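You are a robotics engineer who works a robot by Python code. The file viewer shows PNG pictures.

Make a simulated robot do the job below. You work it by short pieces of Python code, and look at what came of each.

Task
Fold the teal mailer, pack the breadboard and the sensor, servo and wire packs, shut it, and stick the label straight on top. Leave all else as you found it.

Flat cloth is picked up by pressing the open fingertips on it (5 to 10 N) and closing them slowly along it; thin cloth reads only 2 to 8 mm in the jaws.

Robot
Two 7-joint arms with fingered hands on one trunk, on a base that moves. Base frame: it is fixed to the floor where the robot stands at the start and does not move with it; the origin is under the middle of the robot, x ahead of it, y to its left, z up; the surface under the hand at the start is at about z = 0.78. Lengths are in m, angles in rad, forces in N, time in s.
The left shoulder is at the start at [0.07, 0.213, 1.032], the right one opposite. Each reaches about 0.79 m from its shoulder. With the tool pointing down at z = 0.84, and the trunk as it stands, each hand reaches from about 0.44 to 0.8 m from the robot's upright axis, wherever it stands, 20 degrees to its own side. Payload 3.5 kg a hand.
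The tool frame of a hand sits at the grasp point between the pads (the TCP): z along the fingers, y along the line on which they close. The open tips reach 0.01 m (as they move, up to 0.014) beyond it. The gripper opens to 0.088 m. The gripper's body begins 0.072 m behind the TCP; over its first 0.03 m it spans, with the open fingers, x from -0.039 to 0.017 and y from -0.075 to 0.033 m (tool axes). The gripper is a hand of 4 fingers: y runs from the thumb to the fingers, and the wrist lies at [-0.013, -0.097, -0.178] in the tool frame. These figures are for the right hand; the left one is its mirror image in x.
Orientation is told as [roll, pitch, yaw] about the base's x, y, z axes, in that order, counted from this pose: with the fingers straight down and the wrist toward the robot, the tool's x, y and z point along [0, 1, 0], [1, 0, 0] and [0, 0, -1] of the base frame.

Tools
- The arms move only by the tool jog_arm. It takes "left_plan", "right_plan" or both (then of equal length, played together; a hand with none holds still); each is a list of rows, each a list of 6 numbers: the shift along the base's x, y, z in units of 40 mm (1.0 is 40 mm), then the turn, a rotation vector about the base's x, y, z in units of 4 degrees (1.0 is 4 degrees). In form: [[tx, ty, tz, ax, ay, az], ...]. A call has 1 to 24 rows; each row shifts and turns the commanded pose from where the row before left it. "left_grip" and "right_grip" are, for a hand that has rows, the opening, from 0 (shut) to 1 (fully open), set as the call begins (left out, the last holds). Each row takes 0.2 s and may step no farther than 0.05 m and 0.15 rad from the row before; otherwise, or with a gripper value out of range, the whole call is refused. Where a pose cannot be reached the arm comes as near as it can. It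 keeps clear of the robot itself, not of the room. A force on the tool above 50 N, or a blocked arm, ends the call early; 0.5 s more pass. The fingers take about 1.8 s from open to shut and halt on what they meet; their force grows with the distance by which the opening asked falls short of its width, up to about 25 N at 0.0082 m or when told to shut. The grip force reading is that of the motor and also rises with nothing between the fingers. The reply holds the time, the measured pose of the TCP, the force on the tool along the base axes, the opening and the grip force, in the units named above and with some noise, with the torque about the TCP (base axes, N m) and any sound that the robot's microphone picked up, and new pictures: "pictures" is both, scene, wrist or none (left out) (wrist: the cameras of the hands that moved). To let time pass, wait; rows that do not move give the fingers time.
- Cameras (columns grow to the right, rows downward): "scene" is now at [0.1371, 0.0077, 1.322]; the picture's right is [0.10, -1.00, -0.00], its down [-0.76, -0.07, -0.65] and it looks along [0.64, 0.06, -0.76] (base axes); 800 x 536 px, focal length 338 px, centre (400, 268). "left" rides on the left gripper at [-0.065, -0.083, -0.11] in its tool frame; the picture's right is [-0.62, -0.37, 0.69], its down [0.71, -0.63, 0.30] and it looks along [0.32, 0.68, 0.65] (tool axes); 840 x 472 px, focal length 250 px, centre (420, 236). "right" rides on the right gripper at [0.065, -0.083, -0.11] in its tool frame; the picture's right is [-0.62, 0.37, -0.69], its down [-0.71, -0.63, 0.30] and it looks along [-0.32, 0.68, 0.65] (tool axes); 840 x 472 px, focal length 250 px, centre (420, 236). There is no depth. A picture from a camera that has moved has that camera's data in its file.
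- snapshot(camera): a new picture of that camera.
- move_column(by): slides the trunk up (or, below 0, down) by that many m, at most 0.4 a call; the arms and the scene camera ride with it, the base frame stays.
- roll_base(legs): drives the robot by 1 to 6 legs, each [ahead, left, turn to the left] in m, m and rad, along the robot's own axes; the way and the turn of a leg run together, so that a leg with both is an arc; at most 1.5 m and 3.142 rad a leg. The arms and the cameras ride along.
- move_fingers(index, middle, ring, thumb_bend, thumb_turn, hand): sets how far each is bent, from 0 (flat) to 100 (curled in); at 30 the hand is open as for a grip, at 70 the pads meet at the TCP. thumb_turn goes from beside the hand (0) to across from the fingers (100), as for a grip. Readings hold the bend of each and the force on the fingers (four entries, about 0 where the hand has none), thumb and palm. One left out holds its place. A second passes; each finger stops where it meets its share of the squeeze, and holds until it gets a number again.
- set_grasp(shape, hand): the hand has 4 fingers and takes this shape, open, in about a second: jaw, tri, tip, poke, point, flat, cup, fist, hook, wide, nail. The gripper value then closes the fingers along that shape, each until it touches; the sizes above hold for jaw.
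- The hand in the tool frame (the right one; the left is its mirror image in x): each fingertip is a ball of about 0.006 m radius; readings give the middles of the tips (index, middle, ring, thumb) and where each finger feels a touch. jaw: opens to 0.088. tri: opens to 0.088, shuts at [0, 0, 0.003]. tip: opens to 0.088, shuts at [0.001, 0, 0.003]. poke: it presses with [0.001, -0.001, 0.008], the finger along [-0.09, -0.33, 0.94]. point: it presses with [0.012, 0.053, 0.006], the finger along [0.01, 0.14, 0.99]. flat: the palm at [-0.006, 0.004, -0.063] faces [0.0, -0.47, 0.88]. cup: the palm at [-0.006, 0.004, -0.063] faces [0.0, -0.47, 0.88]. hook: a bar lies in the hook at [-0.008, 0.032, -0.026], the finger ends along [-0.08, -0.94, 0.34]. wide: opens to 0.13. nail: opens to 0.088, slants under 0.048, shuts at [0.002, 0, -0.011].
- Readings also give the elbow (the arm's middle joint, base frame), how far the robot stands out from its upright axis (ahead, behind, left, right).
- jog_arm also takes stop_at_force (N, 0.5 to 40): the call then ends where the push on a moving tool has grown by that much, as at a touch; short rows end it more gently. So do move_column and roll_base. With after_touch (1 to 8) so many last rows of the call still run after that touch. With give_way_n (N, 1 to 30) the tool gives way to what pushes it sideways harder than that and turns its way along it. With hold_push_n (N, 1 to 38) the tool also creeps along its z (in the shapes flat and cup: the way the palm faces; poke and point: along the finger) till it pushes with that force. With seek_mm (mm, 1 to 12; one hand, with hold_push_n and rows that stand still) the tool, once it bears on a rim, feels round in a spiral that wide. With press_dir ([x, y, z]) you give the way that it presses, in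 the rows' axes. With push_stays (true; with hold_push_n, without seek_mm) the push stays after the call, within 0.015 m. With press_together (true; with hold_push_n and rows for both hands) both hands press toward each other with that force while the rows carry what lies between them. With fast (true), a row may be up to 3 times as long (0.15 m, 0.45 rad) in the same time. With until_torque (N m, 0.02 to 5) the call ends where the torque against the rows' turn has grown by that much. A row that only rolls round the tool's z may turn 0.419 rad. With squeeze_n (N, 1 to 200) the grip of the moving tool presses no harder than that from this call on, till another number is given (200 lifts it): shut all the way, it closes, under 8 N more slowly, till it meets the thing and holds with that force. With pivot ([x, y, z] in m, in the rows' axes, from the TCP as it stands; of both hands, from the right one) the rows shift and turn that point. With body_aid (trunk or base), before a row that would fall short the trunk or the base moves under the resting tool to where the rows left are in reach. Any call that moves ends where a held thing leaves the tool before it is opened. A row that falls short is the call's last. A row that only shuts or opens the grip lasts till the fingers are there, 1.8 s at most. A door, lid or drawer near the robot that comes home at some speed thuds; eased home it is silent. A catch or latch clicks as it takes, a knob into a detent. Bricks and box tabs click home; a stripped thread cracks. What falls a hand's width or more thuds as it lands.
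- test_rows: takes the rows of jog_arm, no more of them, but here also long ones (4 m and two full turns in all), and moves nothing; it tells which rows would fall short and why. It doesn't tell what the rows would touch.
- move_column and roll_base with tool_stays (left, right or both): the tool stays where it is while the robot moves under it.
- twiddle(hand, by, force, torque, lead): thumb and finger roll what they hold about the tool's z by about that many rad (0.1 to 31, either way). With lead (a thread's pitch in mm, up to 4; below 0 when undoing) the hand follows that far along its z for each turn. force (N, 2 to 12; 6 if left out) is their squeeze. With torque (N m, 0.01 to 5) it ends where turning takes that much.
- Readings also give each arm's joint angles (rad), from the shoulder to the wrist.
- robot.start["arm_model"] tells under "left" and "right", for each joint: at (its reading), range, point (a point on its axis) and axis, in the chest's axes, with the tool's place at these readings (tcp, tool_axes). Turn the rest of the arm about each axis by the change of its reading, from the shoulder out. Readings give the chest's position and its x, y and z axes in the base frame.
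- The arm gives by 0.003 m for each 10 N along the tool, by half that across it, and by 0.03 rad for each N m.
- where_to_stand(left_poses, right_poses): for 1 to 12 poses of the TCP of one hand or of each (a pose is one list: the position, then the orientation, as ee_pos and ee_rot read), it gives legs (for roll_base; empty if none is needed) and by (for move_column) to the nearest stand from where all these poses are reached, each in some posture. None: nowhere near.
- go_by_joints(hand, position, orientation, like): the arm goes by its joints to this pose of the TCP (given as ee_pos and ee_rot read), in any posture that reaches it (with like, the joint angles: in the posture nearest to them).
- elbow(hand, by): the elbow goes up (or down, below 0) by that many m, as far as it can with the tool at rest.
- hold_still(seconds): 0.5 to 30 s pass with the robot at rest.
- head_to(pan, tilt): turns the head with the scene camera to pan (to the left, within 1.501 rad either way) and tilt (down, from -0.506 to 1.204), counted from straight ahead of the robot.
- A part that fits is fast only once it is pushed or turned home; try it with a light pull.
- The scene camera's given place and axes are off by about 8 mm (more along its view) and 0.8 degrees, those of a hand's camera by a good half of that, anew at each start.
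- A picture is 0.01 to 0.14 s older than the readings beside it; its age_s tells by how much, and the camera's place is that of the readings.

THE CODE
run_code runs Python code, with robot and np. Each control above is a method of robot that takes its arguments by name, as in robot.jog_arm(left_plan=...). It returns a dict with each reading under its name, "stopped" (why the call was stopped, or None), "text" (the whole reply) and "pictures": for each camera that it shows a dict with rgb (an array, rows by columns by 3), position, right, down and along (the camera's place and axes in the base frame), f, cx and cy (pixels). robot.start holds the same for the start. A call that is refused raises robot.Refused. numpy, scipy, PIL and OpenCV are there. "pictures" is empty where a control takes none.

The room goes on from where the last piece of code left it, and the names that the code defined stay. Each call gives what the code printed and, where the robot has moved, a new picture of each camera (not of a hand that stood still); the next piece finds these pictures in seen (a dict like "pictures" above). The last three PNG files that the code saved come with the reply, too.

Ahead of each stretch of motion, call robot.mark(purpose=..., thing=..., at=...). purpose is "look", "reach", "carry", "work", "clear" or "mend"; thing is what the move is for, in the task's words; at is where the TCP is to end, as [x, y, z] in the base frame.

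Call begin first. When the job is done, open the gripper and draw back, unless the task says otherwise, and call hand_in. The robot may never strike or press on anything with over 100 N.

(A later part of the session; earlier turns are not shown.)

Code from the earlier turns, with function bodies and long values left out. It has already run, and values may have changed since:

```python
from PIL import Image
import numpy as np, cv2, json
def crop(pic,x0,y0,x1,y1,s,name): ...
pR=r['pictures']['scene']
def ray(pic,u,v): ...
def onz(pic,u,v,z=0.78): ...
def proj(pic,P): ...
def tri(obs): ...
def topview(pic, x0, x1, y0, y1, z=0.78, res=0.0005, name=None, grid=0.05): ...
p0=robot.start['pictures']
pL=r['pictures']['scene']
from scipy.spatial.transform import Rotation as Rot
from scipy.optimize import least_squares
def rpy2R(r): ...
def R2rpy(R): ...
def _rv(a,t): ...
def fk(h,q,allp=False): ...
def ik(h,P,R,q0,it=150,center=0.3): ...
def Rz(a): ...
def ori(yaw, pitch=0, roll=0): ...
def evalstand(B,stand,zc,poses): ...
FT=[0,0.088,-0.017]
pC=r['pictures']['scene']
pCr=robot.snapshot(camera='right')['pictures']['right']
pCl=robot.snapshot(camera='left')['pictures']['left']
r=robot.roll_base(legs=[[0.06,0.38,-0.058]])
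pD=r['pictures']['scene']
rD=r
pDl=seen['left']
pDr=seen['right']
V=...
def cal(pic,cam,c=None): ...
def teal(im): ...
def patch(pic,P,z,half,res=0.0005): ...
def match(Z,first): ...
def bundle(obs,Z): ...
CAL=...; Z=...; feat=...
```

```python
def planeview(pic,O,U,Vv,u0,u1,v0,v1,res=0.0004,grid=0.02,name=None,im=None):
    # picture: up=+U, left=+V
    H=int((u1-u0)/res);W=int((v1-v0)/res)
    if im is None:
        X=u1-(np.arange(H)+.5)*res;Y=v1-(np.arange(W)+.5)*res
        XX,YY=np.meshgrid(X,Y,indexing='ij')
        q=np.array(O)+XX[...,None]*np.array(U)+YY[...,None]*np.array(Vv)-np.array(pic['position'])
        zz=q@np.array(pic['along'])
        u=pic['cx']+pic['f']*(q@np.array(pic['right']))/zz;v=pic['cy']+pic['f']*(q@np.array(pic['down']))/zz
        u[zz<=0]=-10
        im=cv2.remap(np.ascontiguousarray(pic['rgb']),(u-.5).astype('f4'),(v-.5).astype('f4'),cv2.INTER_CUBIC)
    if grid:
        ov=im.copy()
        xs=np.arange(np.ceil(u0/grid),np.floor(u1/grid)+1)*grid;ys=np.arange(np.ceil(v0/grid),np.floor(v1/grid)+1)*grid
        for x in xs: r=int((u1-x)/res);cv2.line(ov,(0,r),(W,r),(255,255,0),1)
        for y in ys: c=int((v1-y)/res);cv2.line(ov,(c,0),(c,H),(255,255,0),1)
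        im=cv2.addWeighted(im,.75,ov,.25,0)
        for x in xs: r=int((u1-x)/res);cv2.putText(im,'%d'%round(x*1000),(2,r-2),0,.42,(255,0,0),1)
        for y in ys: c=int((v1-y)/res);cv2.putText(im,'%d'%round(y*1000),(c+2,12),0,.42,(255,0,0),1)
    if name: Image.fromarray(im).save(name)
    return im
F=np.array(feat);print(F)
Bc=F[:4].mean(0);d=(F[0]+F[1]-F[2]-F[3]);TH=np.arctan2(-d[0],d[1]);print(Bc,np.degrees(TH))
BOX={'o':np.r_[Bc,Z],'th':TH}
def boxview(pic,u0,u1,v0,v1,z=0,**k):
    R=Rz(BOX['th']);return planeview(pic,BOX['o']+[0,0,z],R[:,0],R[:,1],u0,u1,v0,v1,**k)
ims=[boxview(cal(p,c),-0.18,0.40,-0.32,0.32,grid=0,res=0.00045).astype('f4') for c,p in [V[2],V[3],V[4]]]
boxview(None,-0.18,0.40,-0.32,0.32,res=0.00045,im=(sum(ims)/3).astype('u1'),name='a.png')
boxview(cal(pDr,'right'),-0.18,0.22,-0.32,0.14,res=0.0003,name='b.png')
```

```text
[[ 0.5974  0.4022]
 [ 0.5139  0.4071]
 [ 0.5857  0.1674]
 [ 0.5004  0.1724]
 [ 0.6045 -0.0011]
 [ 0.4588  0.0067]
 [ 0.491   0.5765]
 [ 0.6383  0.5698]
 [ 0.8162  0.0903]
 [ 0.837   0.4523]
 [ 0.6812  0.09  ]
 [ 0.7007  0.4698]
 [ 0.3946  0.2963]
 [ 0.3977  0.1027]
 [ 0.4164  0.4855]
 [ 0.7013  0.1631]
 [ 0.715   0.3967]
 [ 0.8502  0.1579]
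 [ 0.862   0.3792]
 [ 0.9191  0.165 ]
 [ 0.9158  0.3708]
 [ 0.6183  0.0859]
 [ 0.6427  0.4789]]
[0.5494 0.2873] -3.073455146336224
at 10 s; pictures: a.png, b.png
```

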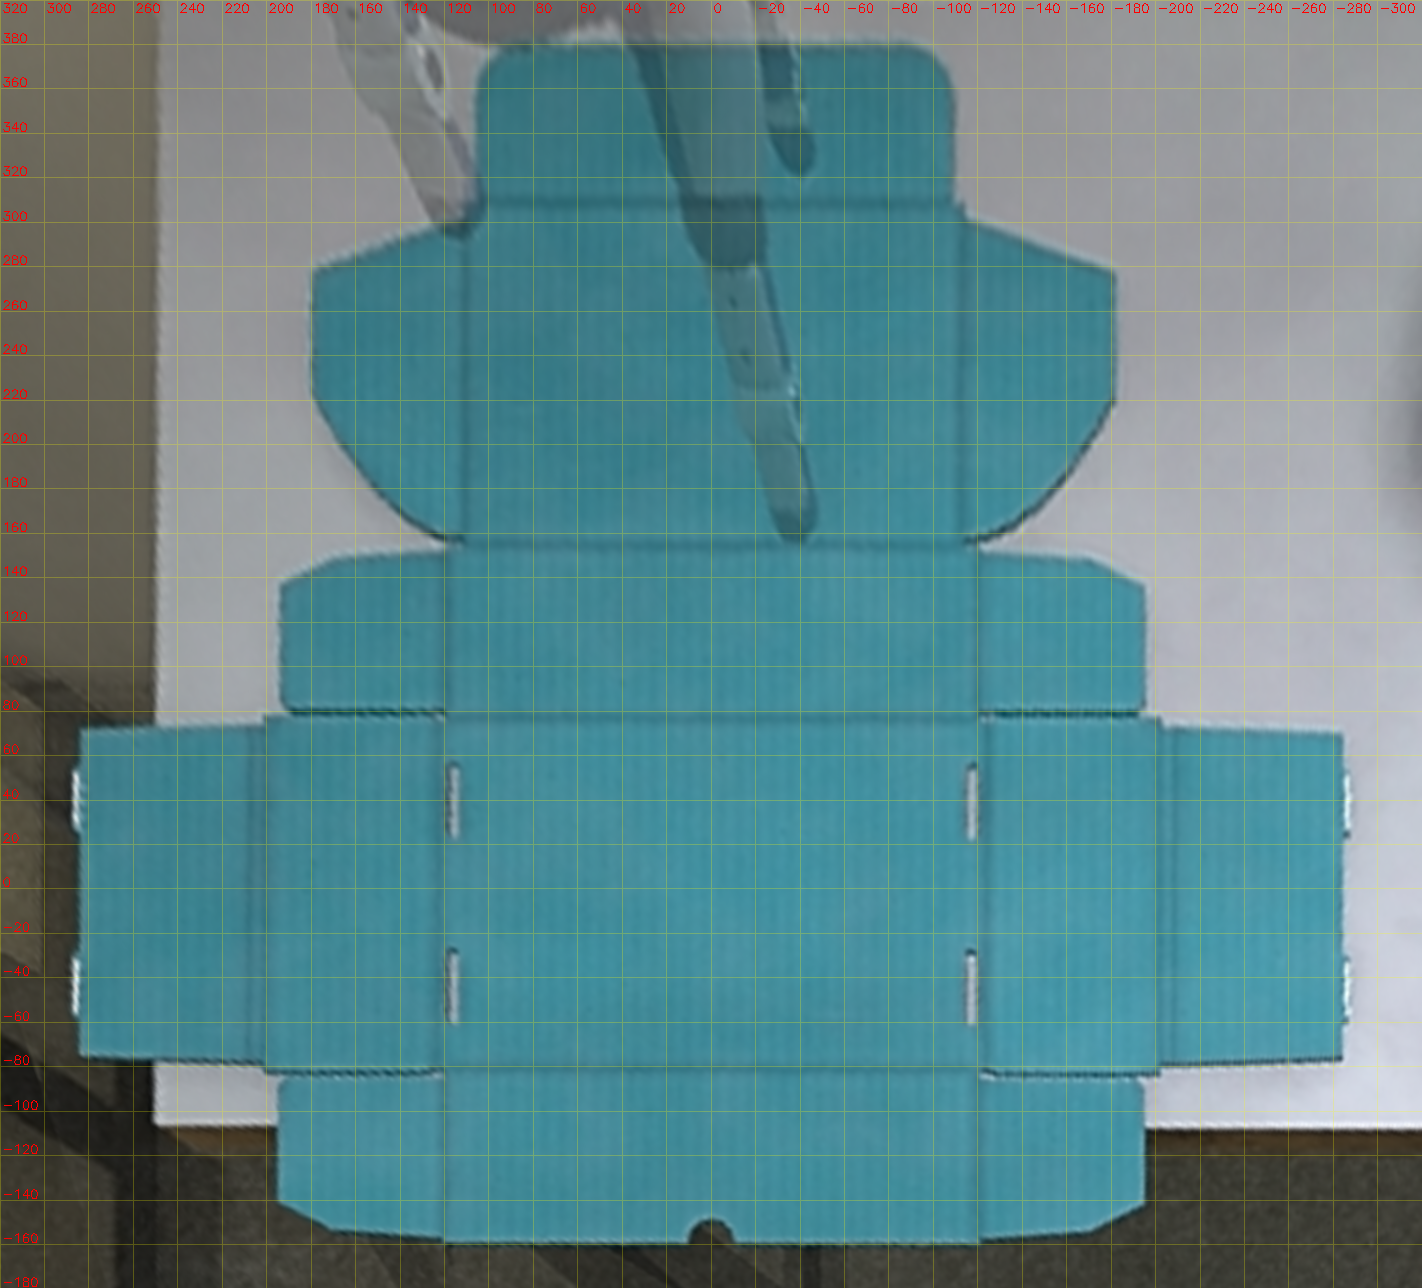

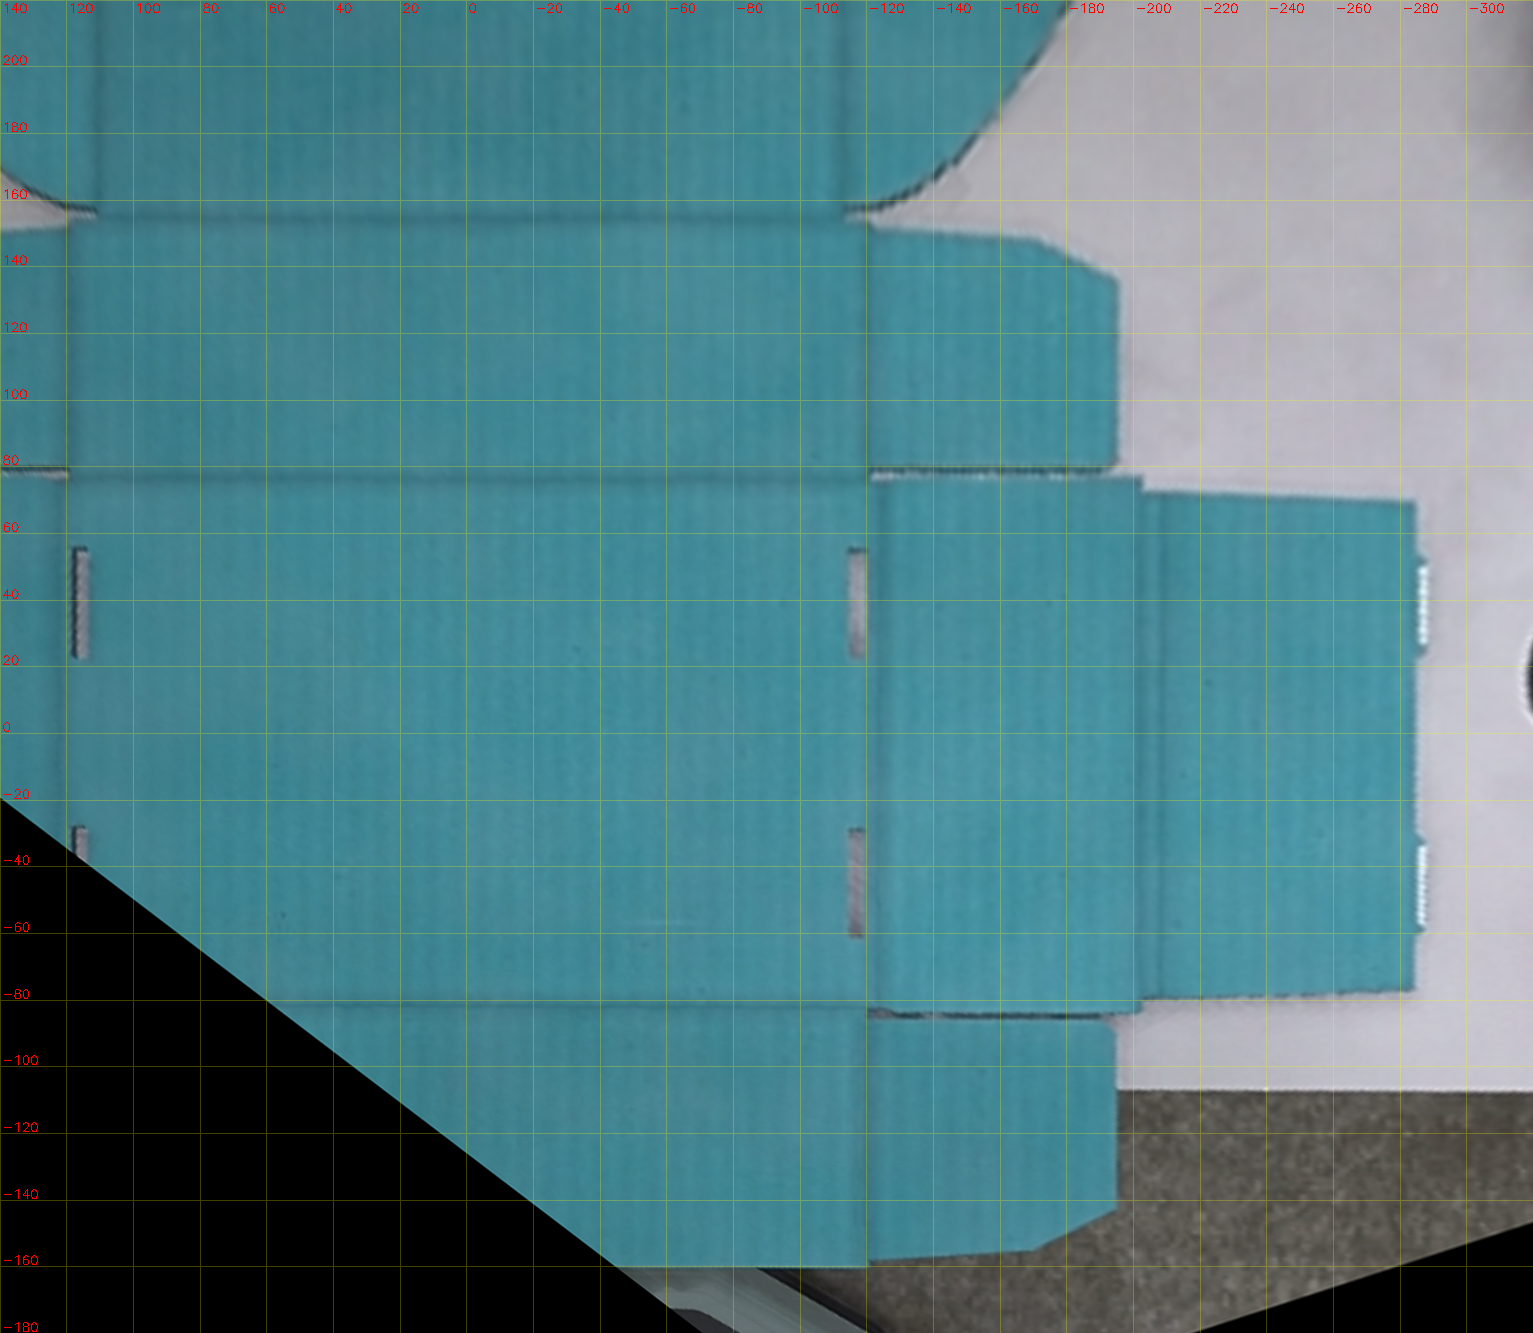

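```python
BOX['o']=BOX['o']+Rz(BOX['th'])@np.array([-0.003,-0.0005,0])
BOX0={'o':BOX['o'].copy(),'th':BOX['th']}
def B2W(p,B=None):
    B=B or BOX; return B['o']+np.array(p,float)@Rz(B['th']).T
def W2B(p,B=None):
    B=B or BOX; return (np.array(p,float)-B['o'])@Rz(B['th'])
def BR(R,B=None): return Rz((B or BOX)['th'])@R
# ---- box model (inner faces; z=0 is the floor's top)
ANG0=dict(front=0,back=0,lid=0,tuck=0,eFL=0,eFR=0,eBL=0,eBR=0,dL=0,dR=0,oL=0,oR=0,sL=0,sR=0,iL=0,iR=0)
def _h(p,ax,deg):
    T=np.eye(4);R=_rv(np.array(ax,float),np.radians(deg));T[:3,:3]=R;T[:3,3]=np.array(p)-R@np.array(p);return T
def panels(A):
    a=dict(ANG0);a.update(A);P={};T={}
    def add(n,Tm,pts): T[n]=Tm;q=np.c_[np.array(pts,float),np.zeros(len(pts)),np.ones(len(pts))];P[n]=(q@Tm.T)[:,:3]
    add('base',np.eye(4),[(-.079,-.123),(.079,-.123),(.079,.123),(-.079,.123)])
    Tf=_h([-.079,0,0],[0,1,0],a['front']);Tb=_h([.079,0,0],[0,-1,0],a['back'])
    add('front',Tf,[(-.079,-.12),(-.157,-.12),(-.157,.12),(-.079,.12)])
    add('back',Tb,[(.079,-.12),(.157,-.12),(.157,.12),(.079,.12)])
    Tl=Tb@_h([.157,0,0],[0,-1,0],a['lid']);add('lid',Tl,[(.157,-.112),(.312,-.112),(.312,.112),(.157,.112)])
    Tt=Tl@_h([.312,0,0],[0,-1,0],a['tuck']);add('tuck',Tt,[(.312,-.108),(.365,-.108),(.379,-.102),(.385,-.088),(.385,.088),(.379,.102),(.365,.108),(.312,.108)])
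    for s,n in [(1,'L'),(-1,'R')]:
        ear=[(.082,.12),(.082,.195),(.139,.195),(.151,.17),(.154,.12)]
        add('eF'+n,Tf@_h([0,s*.12,0],[s,0,0],a['eF'+n]),[(-x,s*y) for x,y in ear])
        add('eB'+n,Tb@_h([0,s*.12,0],[s,0,0],a['eB'+n]),[(x,s*y) for x,y in ear])
        add('d'+n,Tl@_h([0,s*.112,0],[s,0,0],a['d'+n]),[(x,s*y) for x,y in [(.159,.112),(.162,.127),(.170,.142),(.186,.158),(.225,.181),(.281,.181),(.305,.113)]])
        To=_h([0,s*.123,0],[s,0,0],a['o'+n]);add('o'+n,To,[(-.08,s*.123),(-.08,s*.202),(.08,s*.202),(.08,s*.123)])
        Ts=To@_h([0,s*.202,0],[s,0,0],a['s'+n]);add('s'+n,Ts,[(-.076,s*.202),(-.076,s*.2085),(.076,s*.2085),(.076,s*.202)])
        Ti=Ts@_h([0,s*.2085,0],[s,0,0],a['i'+n])
        add('i'+n,Ti,[(x,s*y) for x,y in [(-.076,.2085),(-.073,.2845),(-.056,.2845),(-.055,.288),(-.029,.288),(-.028,.2845),(.028,.2845),(.029,.288),(.055,.288),(.056,.2845),(.073,.2845),(.076,.2085)]])
    return P,T
def overlay(pic,cam,A,name,box=None,s=3,only=None,pts=(),B=None,col=(255,60,0)):
    pc=cal(pic,cam);H,W=pic['rgb'].shape[:2];x0,y0,x1,y1=box or (0,0,W,H)
    im=cv2.resize(np.ascontiguousarray(pic['rgb'][y0:y1,x0:x1]),None,fx=s,fy=s,interpolation=cv2.INTER_CUBIC)
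    def px(Pw):
        if (Pw-pc['position'])@pc['along']<0.01: return None
        return tuple(int(round(v*16)) for v in (proj(pc,Pw)-[x0,y0])*s-0.5)
    if A is not None:
        for n,poly in panels(A)[0].items():
            if only and n not in only: continue
            q=B2W(poly,B)
            for i in range(len(q)):
                seg=[px(q[i]+(q[(i+1)%len(q)]-q[i])*t) for t in np.linspace(0,1,7)]
                for a,b in zip(seg,seg[1:]):
                    if a and b and max(map(abs,a+b))<1e6: cv2.line(im,a,b,col,1,cv2.LINE_AA,4)
    for P in pts:
        a=px(np.array(P))
        if a and max(map(abs,a))<1e6: cv2.circle(im,a,48,(255,255,0),1,cv2.LINE_AA,4)
    Image.fromarray(im).save(name)
# ---- motion
S=dict(rD)
def upd(r):
    global S;S=r;return r
def pose(h): return np.array(S[h+'_ee_pos']),rpy2R(S[h+'_ee_rot'])
def tips(h):
    P,R=pose(h);return P+np.array(S[h+'_fingertips'])@R.T
from scipy.spatial.transform import Slerp
def path(wps,step=0.03,rstep=0.11,n=None,smooth=True,ease=True):
    Ps=np.array([w[0] for w in wps],float);Rs=Rot.from_matrix(np.array([w[1] for w in wps]))
    c=np.array([max(np.linalg.norm(Ps[i+1]-Ps[i])/step,(Rs[i+1]*Rs[i].inv()).magnitude()/rstep,1e-6) for i in range(len(Ps)-1)])
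    s=np.r_[0,np.cumsum(c)]
    n=n or max(1,int(np.ceil(s[-1]*(1.0 if not ease or s[-1]<2 else 1+1.2/s[-1]))))
    w=np.ones(n)
    if ease and n>=4: w[0]=w[-1]=0.45
    u=np.minimum(np.cumsum(w)/w.sum()*s[-1],s[-1])
    if smooth and len(Ps)>2:
        from scipy.interpolate import PchipInterpolator
        Pn=PchipInterpolator(s,Ps)(u)
    else: Pn=np.array([np.interp(u,s,Ps[:,k]) for k in range(3)]).T
    Rn=Slerp(s,Rs)(u).as_matrix()
    return [wps[0]]+list(zip(Pn,Rn))
def rows(pl):
    return [np.round(np.r_[(b[0]-a[0])/0.04,np.degrees(Rot.from_matrix(b[1]@a[1].T).as_rotvec())/4],4).tolist() for a,b in zip(pl,pl[1:])]
def plan(L=None,R=None,start=None,**k):
    w={h:[(start or {}).get(h) or pose(h)]+list(x) for h,x in [('left',L),('right',R)] if x}
    n=k.pop('n',None) or max(len(path(x,**k))-1 for x in w.values())
    return {h+'_plan':rows(path(x,n=n,**k)) for h,x in w.items()}
def test(pl):
    r=robot.test_rows(**{k:v for k,v in pl.items()});print(len(list(pl.values())[0]),'rows:',r['text'][:900]);return r
def show(r=None):
    r=r or S
    print('t',r['time_s'],'stopped:',r['stopped'],*[ '%s: %s'%(k,r[k]) for k in r if 'sound' in k or 'mean' in k])
    for h in ['left','right']:
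        P=np.array(r[h+'_ee_pos']);R=Rz(-BOX['th'])@rpy2R(r[h+'_ee_rot'])
        print(' ',h,'B',W2B(P),'F',np.round(np.array(r[h+'_contact_force'])@Rz(BOX['th']),1),'w',r[h+'_width'],'ff',r[h+'_finger forces'],'q',np.round(r[h+'_joint angles'],2))
def run(pl,**k):
    n=len(list(pl.values())[0]);m=int(np.ceil(n/24));idx=np.linspace(0,n,m+1).round().astype(int)
    for i in range(m):
        r=upd(robot.jog_arm(**{a:b[idx[i]:idx[i+1]] for a,b in pl.items()},**k))
        if r['stopped']: break
    show(r);return r
def at(p,R,tt=(0,0,0),B=None):
    Rw=BR(R,B);return (B2W(p,B)-Rw@np.array(tt,float),Rw)
BN={'o':B2W([-0.049,0.104,0]),'th':BOX['th']};print(BN)
overlay(pD,'scene',{},'a.png',(200,190,520,450),4)
gR=at([-0.02,-0.03,0.03],ori(15,8))
gL=at([0.25,0.23,0.04],ori(-58,8),FT,BN)
pl=plan(L=[gL],R=[gR]);r=test(pl)
```

```text
{'o': array([0.503 , 0.3934, 0.7828]), 'th': np.float64(-0.053641911715931245)}
15 rows: left hand would fall short: row 14, 15 (row 14: the arm is stretched; short by 0.005 m and 0.017 rad; the last pose is in reach with the trunk moved by -0.05 m; with body_aid the robot looks for a place from which the rows are in reach)
left fingertips at the last pose, as now bent (base frame): [[0.742, 0.642, 0.799], [0.755, 0.647, 0.798], [0.767, 0.655, 0.801], [0.699, 0.73, 0.786]]
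right fingertips at the last pose, as now bent (base frame): [[0.57, 0.275, 0.819], [0.574, 0.262, 0.818], [0.577, 0.248, 0.821], [0.475, 0.25, 0.807]]
at 10 s; pictures: scene, a.png
```

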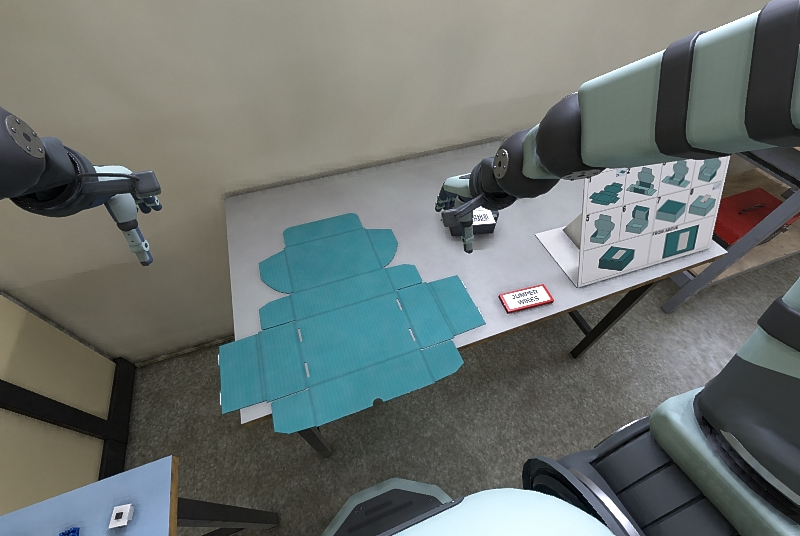

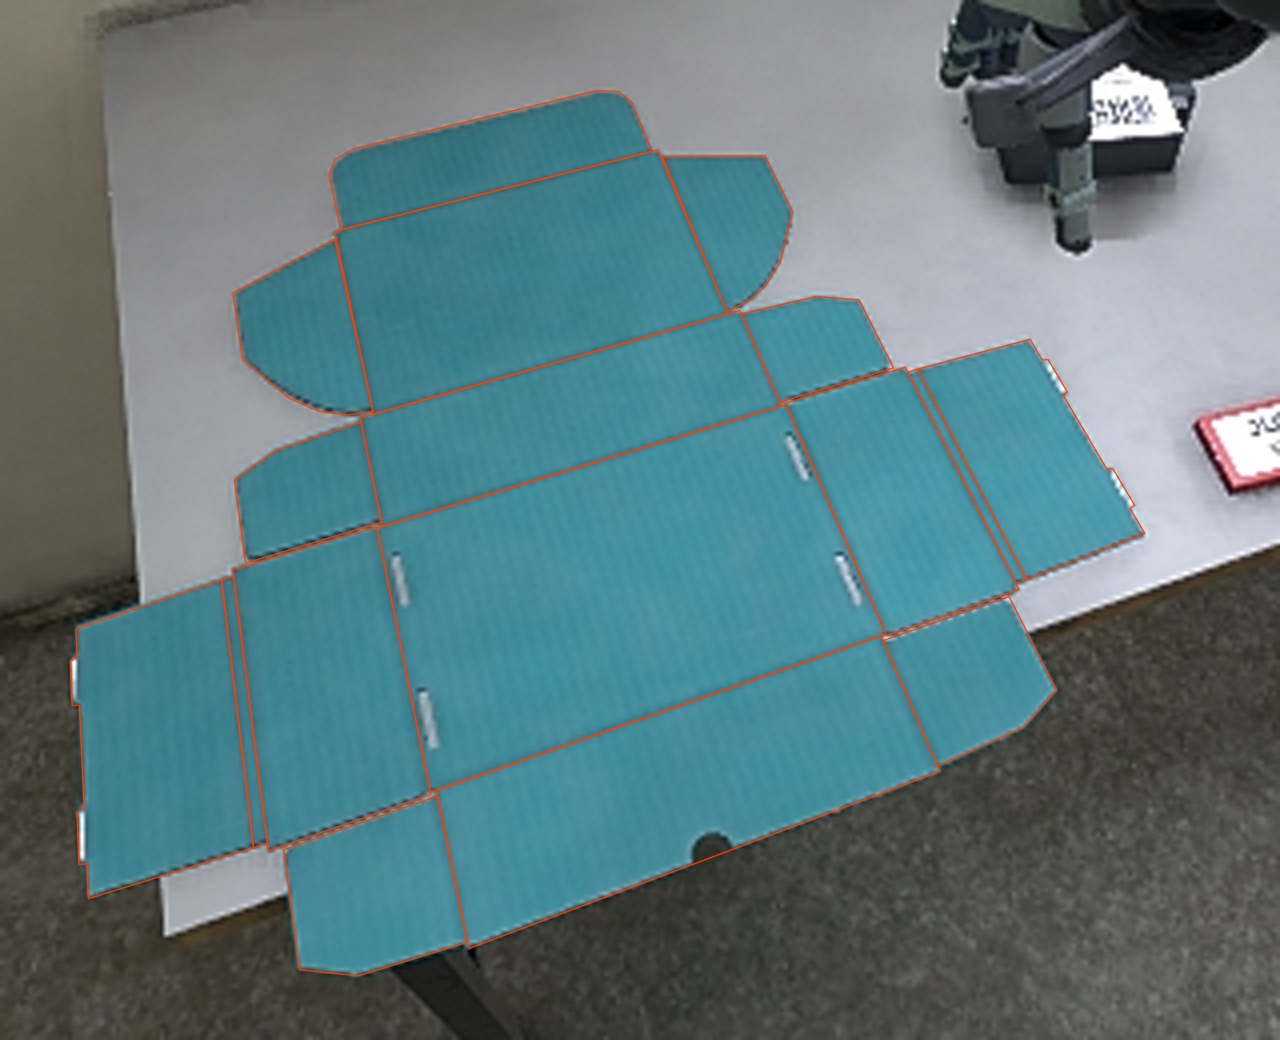

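```python
def chest(dz=0,dx=0,dy=0):
    C=np.array(S['chest axes']).T;return np.array(S['chest position'])+[dx,dy,dz],C
def reach(h,PR,dz=0,dx=0,dy=0,q0=None):
    c,C=chest(dz,dx,dy);q,e,m=ik(h,C.T@(PR[0]-c),C.T@PR[1],q0 if q0 is not None else S[h+'_joint angles'])
    return ('%.2f'%m if e<2e-3 else 'X%.0f'%(e*1000)),q
for dz in [0,-0.05,-0.1]:
  for dx in [0,0.04]:
    out=['hold '+reach('right',at([-0.02,-0.03,0.01],ori(15,0),B=BN),dz,dx)[0]]
    for yaw,pit in [(-45,10),(-55,10),(-55,20),(-65,10)]:
        out.append('%d/%d '%(yaw,pit)+reach('left',at([0.26,0.20,-0.012],ori(yaw,pit),FT,BN),dz,dx)[0])
    out.append('30deg '+reach('left',at([0.24,0.13,0.085],ori(-70,20),FT,BN),dz,dx)[0])
    out.append('125deg '+reach('left',at([-0.02,0.13,0.16],ori(-90,15),FT,BN),dz,dx)[0])
    print(dz,dx,out)
```

```text
0 0 ['hold 0.49', '-45/10 0.33', '-55/10 X27', '-55/20 X40', '-65/10 X57', '30deg X14', '125deg 0.75']
0 0.04 ['hold 0.37', '-45/10 0.72', '-55/10 0.39', '-55/20 X12', '-65/10 X26', '30deg 0.50', '125deg 0.59']
-0.05 0 ['hold 0.43', '-45/10 0.60', '-55/10 X9', '-55/20 X20', '-65/10 X39', '30deg 0.30', '125deg 0.55']
-0.05 0.04 ['hold 0.30', '-45/10 0.89', '-55/10 0.61', '-55/20 0.50', '-65/10 X7', '30deg 0.72', '125deg 0.46']
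-0.1 0 ['hold 0.41', '-45/10 0.86', '-55/10 0.49', '-55/20 0.25', '-65/10 X24', '30deg 0.50', '125deg 0.42']
-0.1 0.04 ['hold 0.28', '-45/10 0.96', '-55/10 0.86', '-55/20 0.64', '-65/10 0.49', '30deg 0.80', '125deg 0.44']
at 10 s; pictures: none, as the robot has not moved
```

```python
gR=at([-0.012,-0.03,0.025],ori(20,0))
gL=at([0.25,0.235,0.045],ori(-52,10),FT,BN)
robot.mark(purpose="reach", thing="teal mailer", at=gR[0].round(3).tolist())
upd(robot.move_column(by=-0.09))
upd(robot.head_to(pan=0.1,tilt=0.98))
upd(robot.set_grasp(shape='flat',hand='left'))
print(S['left_fingertips'],S['left_bend'])
pl=plan(L=[gL],R=[gR]);r=test(pl)
```

```text
[[-0.0108, 0.0796, -0.0179], [0.0093, 0.0848, -0.0119], [0.0272, 0.0781, -0.0157], [-0.0416, 0.0431, -0.0369]] [1.0, 4.0, 4.0, 33.0, 10.0]
13 rows: every row is in reach
left fingertips at the last pose, as now bent (base frame): [[0.751, 0.615, 0.828], [0.77, 0.621, 0.823], [0.781, 0.637, 0.826], [0.702, 0.629, 0.841]]
right fingertips at the last pose, as now bent (base frame): [[0.577, 0.277, 0.806], [0.582, 0.264, 0.805], [0.586, 0.25, 0.808], [0.483, 0.243, 0.807]]
at 14 s; pictures: scene, right, left
```

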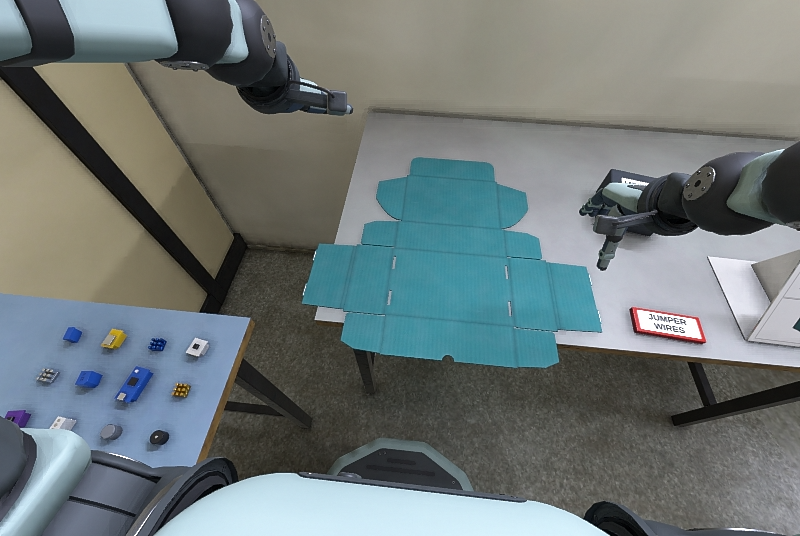

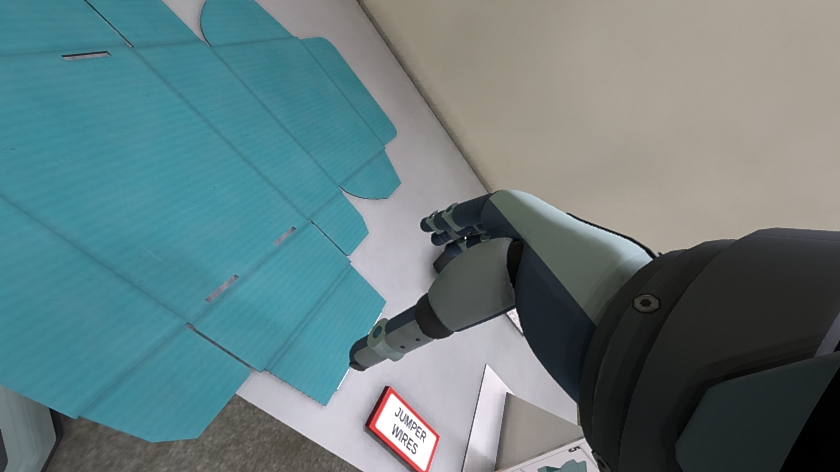

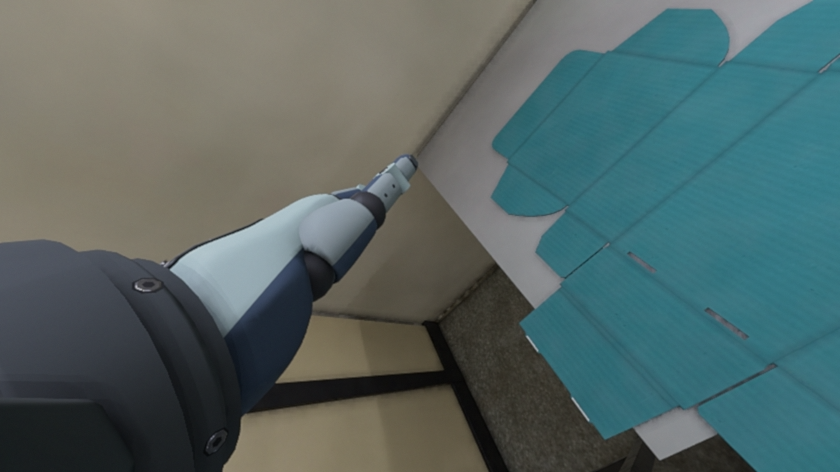

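```python
upd(robot.move_fingers(thumb_turn=97,thumb_bend=35,hand='left'))
print(S['left_fingertips'],S['left_bend'])
pl=plan(L=[gL],R=[gR])
r=run(pl,right_grip=0.45)
print(r['right_fingertips'], W2B(tips('right')))
r=run({'right_plan':[[0,0,-0.2,0,0,0]]*4},stop_at_force=3)
print(r['text'])
print(W2B(tips('right')))
```

```text
[[-0.0088, 0.0787, -0.0172], [0.0091, 0.09, -0.0148], [0.0272, 0.0822, -0.0195], [-0.0515, -0.0433, -0.01]] [0.0, 0.0, 0.0, 34.0, 58.0]
t 19.9 stopped: None
  left B [0.1523 0.4048 0.0136] F [0.4 0.3 0. ] w 0.1131 ff [0.0, 0.1, 0.0, 0.0, 0.1, 0.1] q [ 1.63  0.67  0.41  0.73 -0.56 -0.8  -1.14]
  right B [-0.013  -0.0303  0.0251] F [0.1 0.3 0.8] w 0.0389 ff [0.0, 0.0, 0.0, 0.0, 0.0, 0.0] q [ 2.29  0.03  0.3   2.14  0.11  0.47 -0.23]
[[0.0053, 0.0259, 0.0041], [-0.0084, 0.0261, 0.0029], [-0.0231, 0.0257, 0.0007], [0.0, -0.0257, 0.0024]] [[ 0.0095 -0.0165  0.021 ]
 [ 0.0144 -0.0293  0.0222]
 [ 0.019  -0.0432  0.0244]
 [-0.0372 -0.039   0.0227]]
t 21.4 stopped: stopped in row 3 (right hand): the force on the tool changed by as much as was asked; the commanded pose now lies on the row's line, as far along as the tool got
  left B [0.1513 0.4051 0.0128] F [0.4 0.5 0.6] w 0.1131 ff [0.0, 0.0, 0.1, 0.1, 0.0, 0.0] q [ 1.63  0.67  0.41  0.73 -0.56 -0.8  -1.14]
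  right B [-0.0138 -0.0303  0.0106] F [ 0.1 -0.9  0. ] w 0.0392 ff [0.3, 0.0, 0.0, 0.0, 0.0, 0.0] q [ 2.24  0.02  0.29  2.13  0.1   0.5  -0.24]
time_s: 21.4
left_ee_pos: [0.7191, 0.6833, 0.7956]
left_ee_rot: [-0.005, -0.175, -0.965]
left_contact_force: [0.4, 0.5, 0.6]
left_moment: [-0.01, 0.0, 0.0]
left_width: 0.1131
left_finger_force: 0.1
left_shape: fingers
left_bend: [0.0, 0.0, 0.0, 32.0, 100.0]
left_finger forces: [0.0, 0.0, 0.1, 0.1, 0.0, 0.0]
left_fingertips: [[-0.0092, 0.0796, -0.0198], [0.0091, 0.09, -0.0148], [0.0279, 0.0819, -0.0195], [-0.0038, -0.046, 0.0012]]
left_joint angles: [1.634, 0.667, 0.407, 0.733, -0.555, -0.799, -1.136]
left_elbow: [0.402, 0.7474, 1.0787]
right_ee_pos: [0.5309, 0.2574, 0.7934]
right_ee_rot: [0.0, 0.001, 0.294]
right_contact_force: [0.1, -0.9, 0.0]
right_moment: [-0.01, -0.03, 0.01]
right_width: 0.0392
right_finger_force: 0.1
right_shape: jaw
right_bend: [52.0, 52.0, 52.0, 51.0, 100.0]
right_finger forces: [0.3, 0.0, 0.0, 0.0, 0.0, 0.0]
right_fingertips: [[0.0053, 0.0259, 0.0041], [-0.0084, 0.0261, 0.0029], [-0.0231, 0.0257, 0.0007], [-0.0003, -0.0273, 0.002]]
right_joint angles: [2.239, 0.023, 0.291, 2.126, 0.098, 0.499, -0.241]
right_elbow: [0.3771, 0.1473, 1.2512]
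right joints allow a turn about the tool's z of: [1.745, -3.491]
trunk travel left (down, up): [-0.655, 0.185]
robot x, y, heading: [0.0682, 0.3802, -0.052]
stands out: [0.711, 0.265, 0.518, 0.269]
chest position: [0.0732, 0.377, 1.091]
chest axes: [[0.9985, -0.0543, -0.0038], [0.0543, 0.9985, -0.0012], [0.0038, 0.001, 1.0]]
head pan, tilt: [0.099, 0.979]
stopped in row 3 (right hand): the force on the tool changed by as much as was asked; the commanded pose now lies on the row's line, as far along as the tool got
[[ 0.0087 -0.0165  0.0065]
 [ 0.0136 -0.0293  0.0077]
 [ 0.0182 -0.0433  0.0099]
 [-0.0394 -0.0399  0.0086]]
at 21 s; pictures: scene, right, left
```

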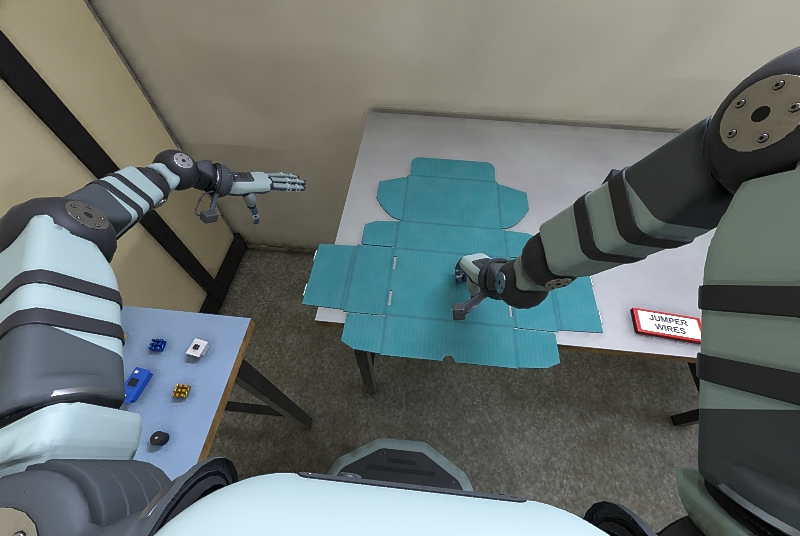

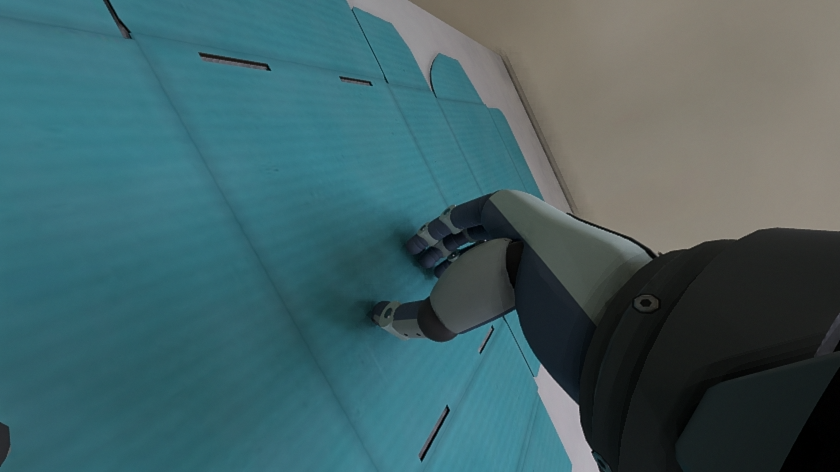

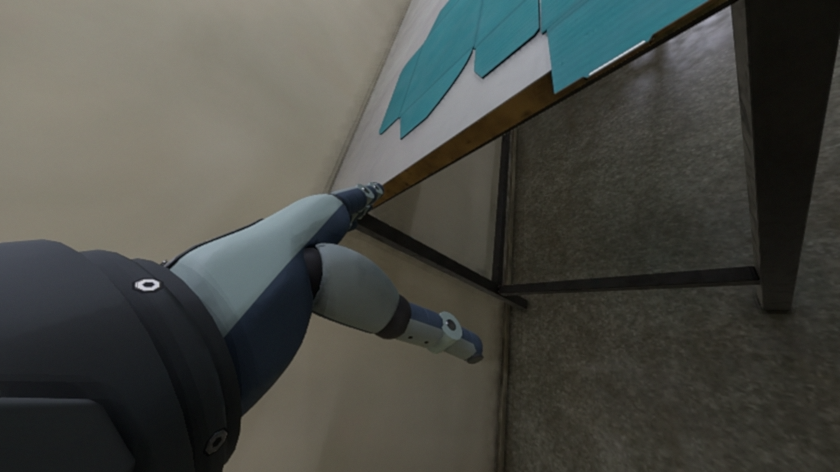

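```python
P,R=pose('right');Rh=BR(ori(20,-2,2.5))
sh=BN['o']-BOX['o']
robot.mark(purpose="carry", thing="teal mailer", at=(P+sh).round(3).tolist())
a=rows(path([(P,R),(P-[0,0,0.001],Rh)],n=2))+[[0]*6]
b=rows(path([(P,Rh),(P+sh,Rh)],n=9))
r=run({'right_plan':a+b},hold_push_n=7,push_stays=True)
print(r['text'].split('head pan')[1])
print(W2B(tips('right'),BN))
```

```text
t 24.2 stopped: None
  left B [0.1509 0.4051 0.0132] F [-1.  -0.1 -0.1] w 0.1131 ff [0.1, 0.0, 0.1, 0.0, 0.0, 0.0] q [ 1.63  0.66  0.41  0.73 -0.56 -0.8  -1.14]
  right B [-0.0605  0.073   0.0116] F [ 0.4 -2.3  5.9] w 0.0394 ff [0.0, 5.8, 0.1, 0.1, 0.1, 0.0] q [ 2.26 -0.25  0.56  2.12  0.36  0.48  0.19]
, tilt: [0.099, 0.979]
[[ 0.0111 -0.0172  0.0077]
 [ 0.0159 -0.0315  0.0063]
 [ 0.0204 -0.0441  0.0093]
 [-0.0372 -0.0404  0.0103]]
at 24 s; pictures: scene, right
```

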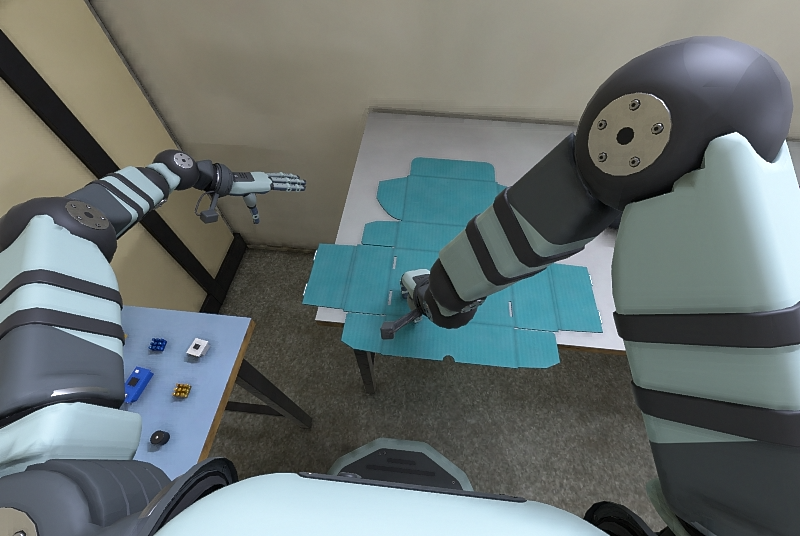

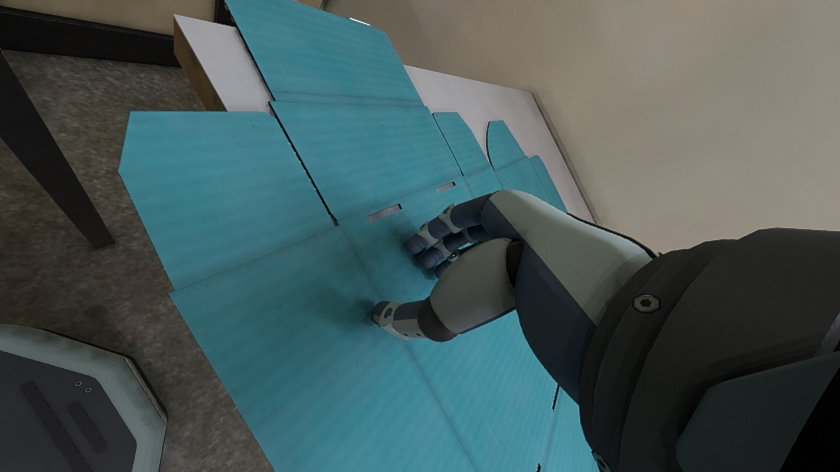

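```python
P,R=pose('right');tm=tips('right')[1];off=P-tm
g=B2W([0.036,0.112,0.0065])+off
dirw=Rz(BOX['th'])@np.array([-0.43,0.903,0])
robot.mark(purpose="mend", thing="teal mailer", at=(g+dirw*0.04).round(3).tolist())
pl=plan(R=[(P+(g-P)*0.15+[0,0,0.008],R),(P+(g-P)*0.85+[0,0,0.008],R),(g,R)],step=0.025)
test(pl)
r=run(pl)
P,R=pose('right');print(W2B(tips('right')))
r=run({'right_plan':[[0]*6]*2+rows(path([(P,R),(P+dirw*0.035,R)],n=5,ease=False))},hold_push_n=5,push_stays=True,pictures='both')
print(W2B(tips('right')))
overlay(r['pictures']['scene'],'scene',{},'a.png',(260,130,640,400),3.5)
overlay(r['pictures']['right'],'right',{},'b.png',None,1.8)
```

```text
5 rows: every row is in reach
right fingertips at the last pose, as now bent (base frame): [[0.581, 0.413, 0.789], [0.586, 0.399, 0.787], [0.59, 0.386, 0.79], [0.532, 0.393, 0.791]]
t 25.7 stopped: None
  left B [0.1522 0.4049 0.0137] F [0.3 0.4 0.1] w 0.1131 ff [0.1, 0.0, 0.0, 0.0, 0.1, 0.0] q [ 1.64  0.67  0.4   0.74 -0.56 -0.8  -1.14]
  right B [0.0056 0.1136 0.0111] F [ 0.1 -0.8  3.4] w 0.0392 ff [0.1, 2.6, 0.0, 0.0, 0.1, 0.0] q [ 2.12 -0.2   0.63  1.78  0.42  0.27  0.01]
[[ 0.0281  0.1274  0.0071]
 [ 0.0314  0.1139  0.0067]
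 [ 0.0375  0.1007  0.0086]
 [-0.0201  0.1041  0.01  ]]
t 27.5 stopped: None
  left B [0.1523 0.4049 0.0133] F [0.4 0.  0.7] w 0.1131 ff [0.0, 0.0, 0.1, 0.0, 0.0, 0.0] q [ 1.64  0.67  0.4   0.74 -0.56 -0.8  -1.13]
  right B [-0.0071  0.1443  0.0121] F [ 1.4 -0.9  3.4] w 0.04 ff [0.1, 3.2, 0.0, 0.0, 0.1, 0.0] q [ 2.12 -0.28  0.69  1.75  0.49  0.26  0.09]
[[ 0.0147  0.1573  0.0081]
 [ 0.0213  0.1454  0.0068]
 [ 0.0248  0.1313  0.0098]
 [-0.0327  0.1349  0.0109]]
at 28 s; pictures: scene, right, a.png, b.png
```

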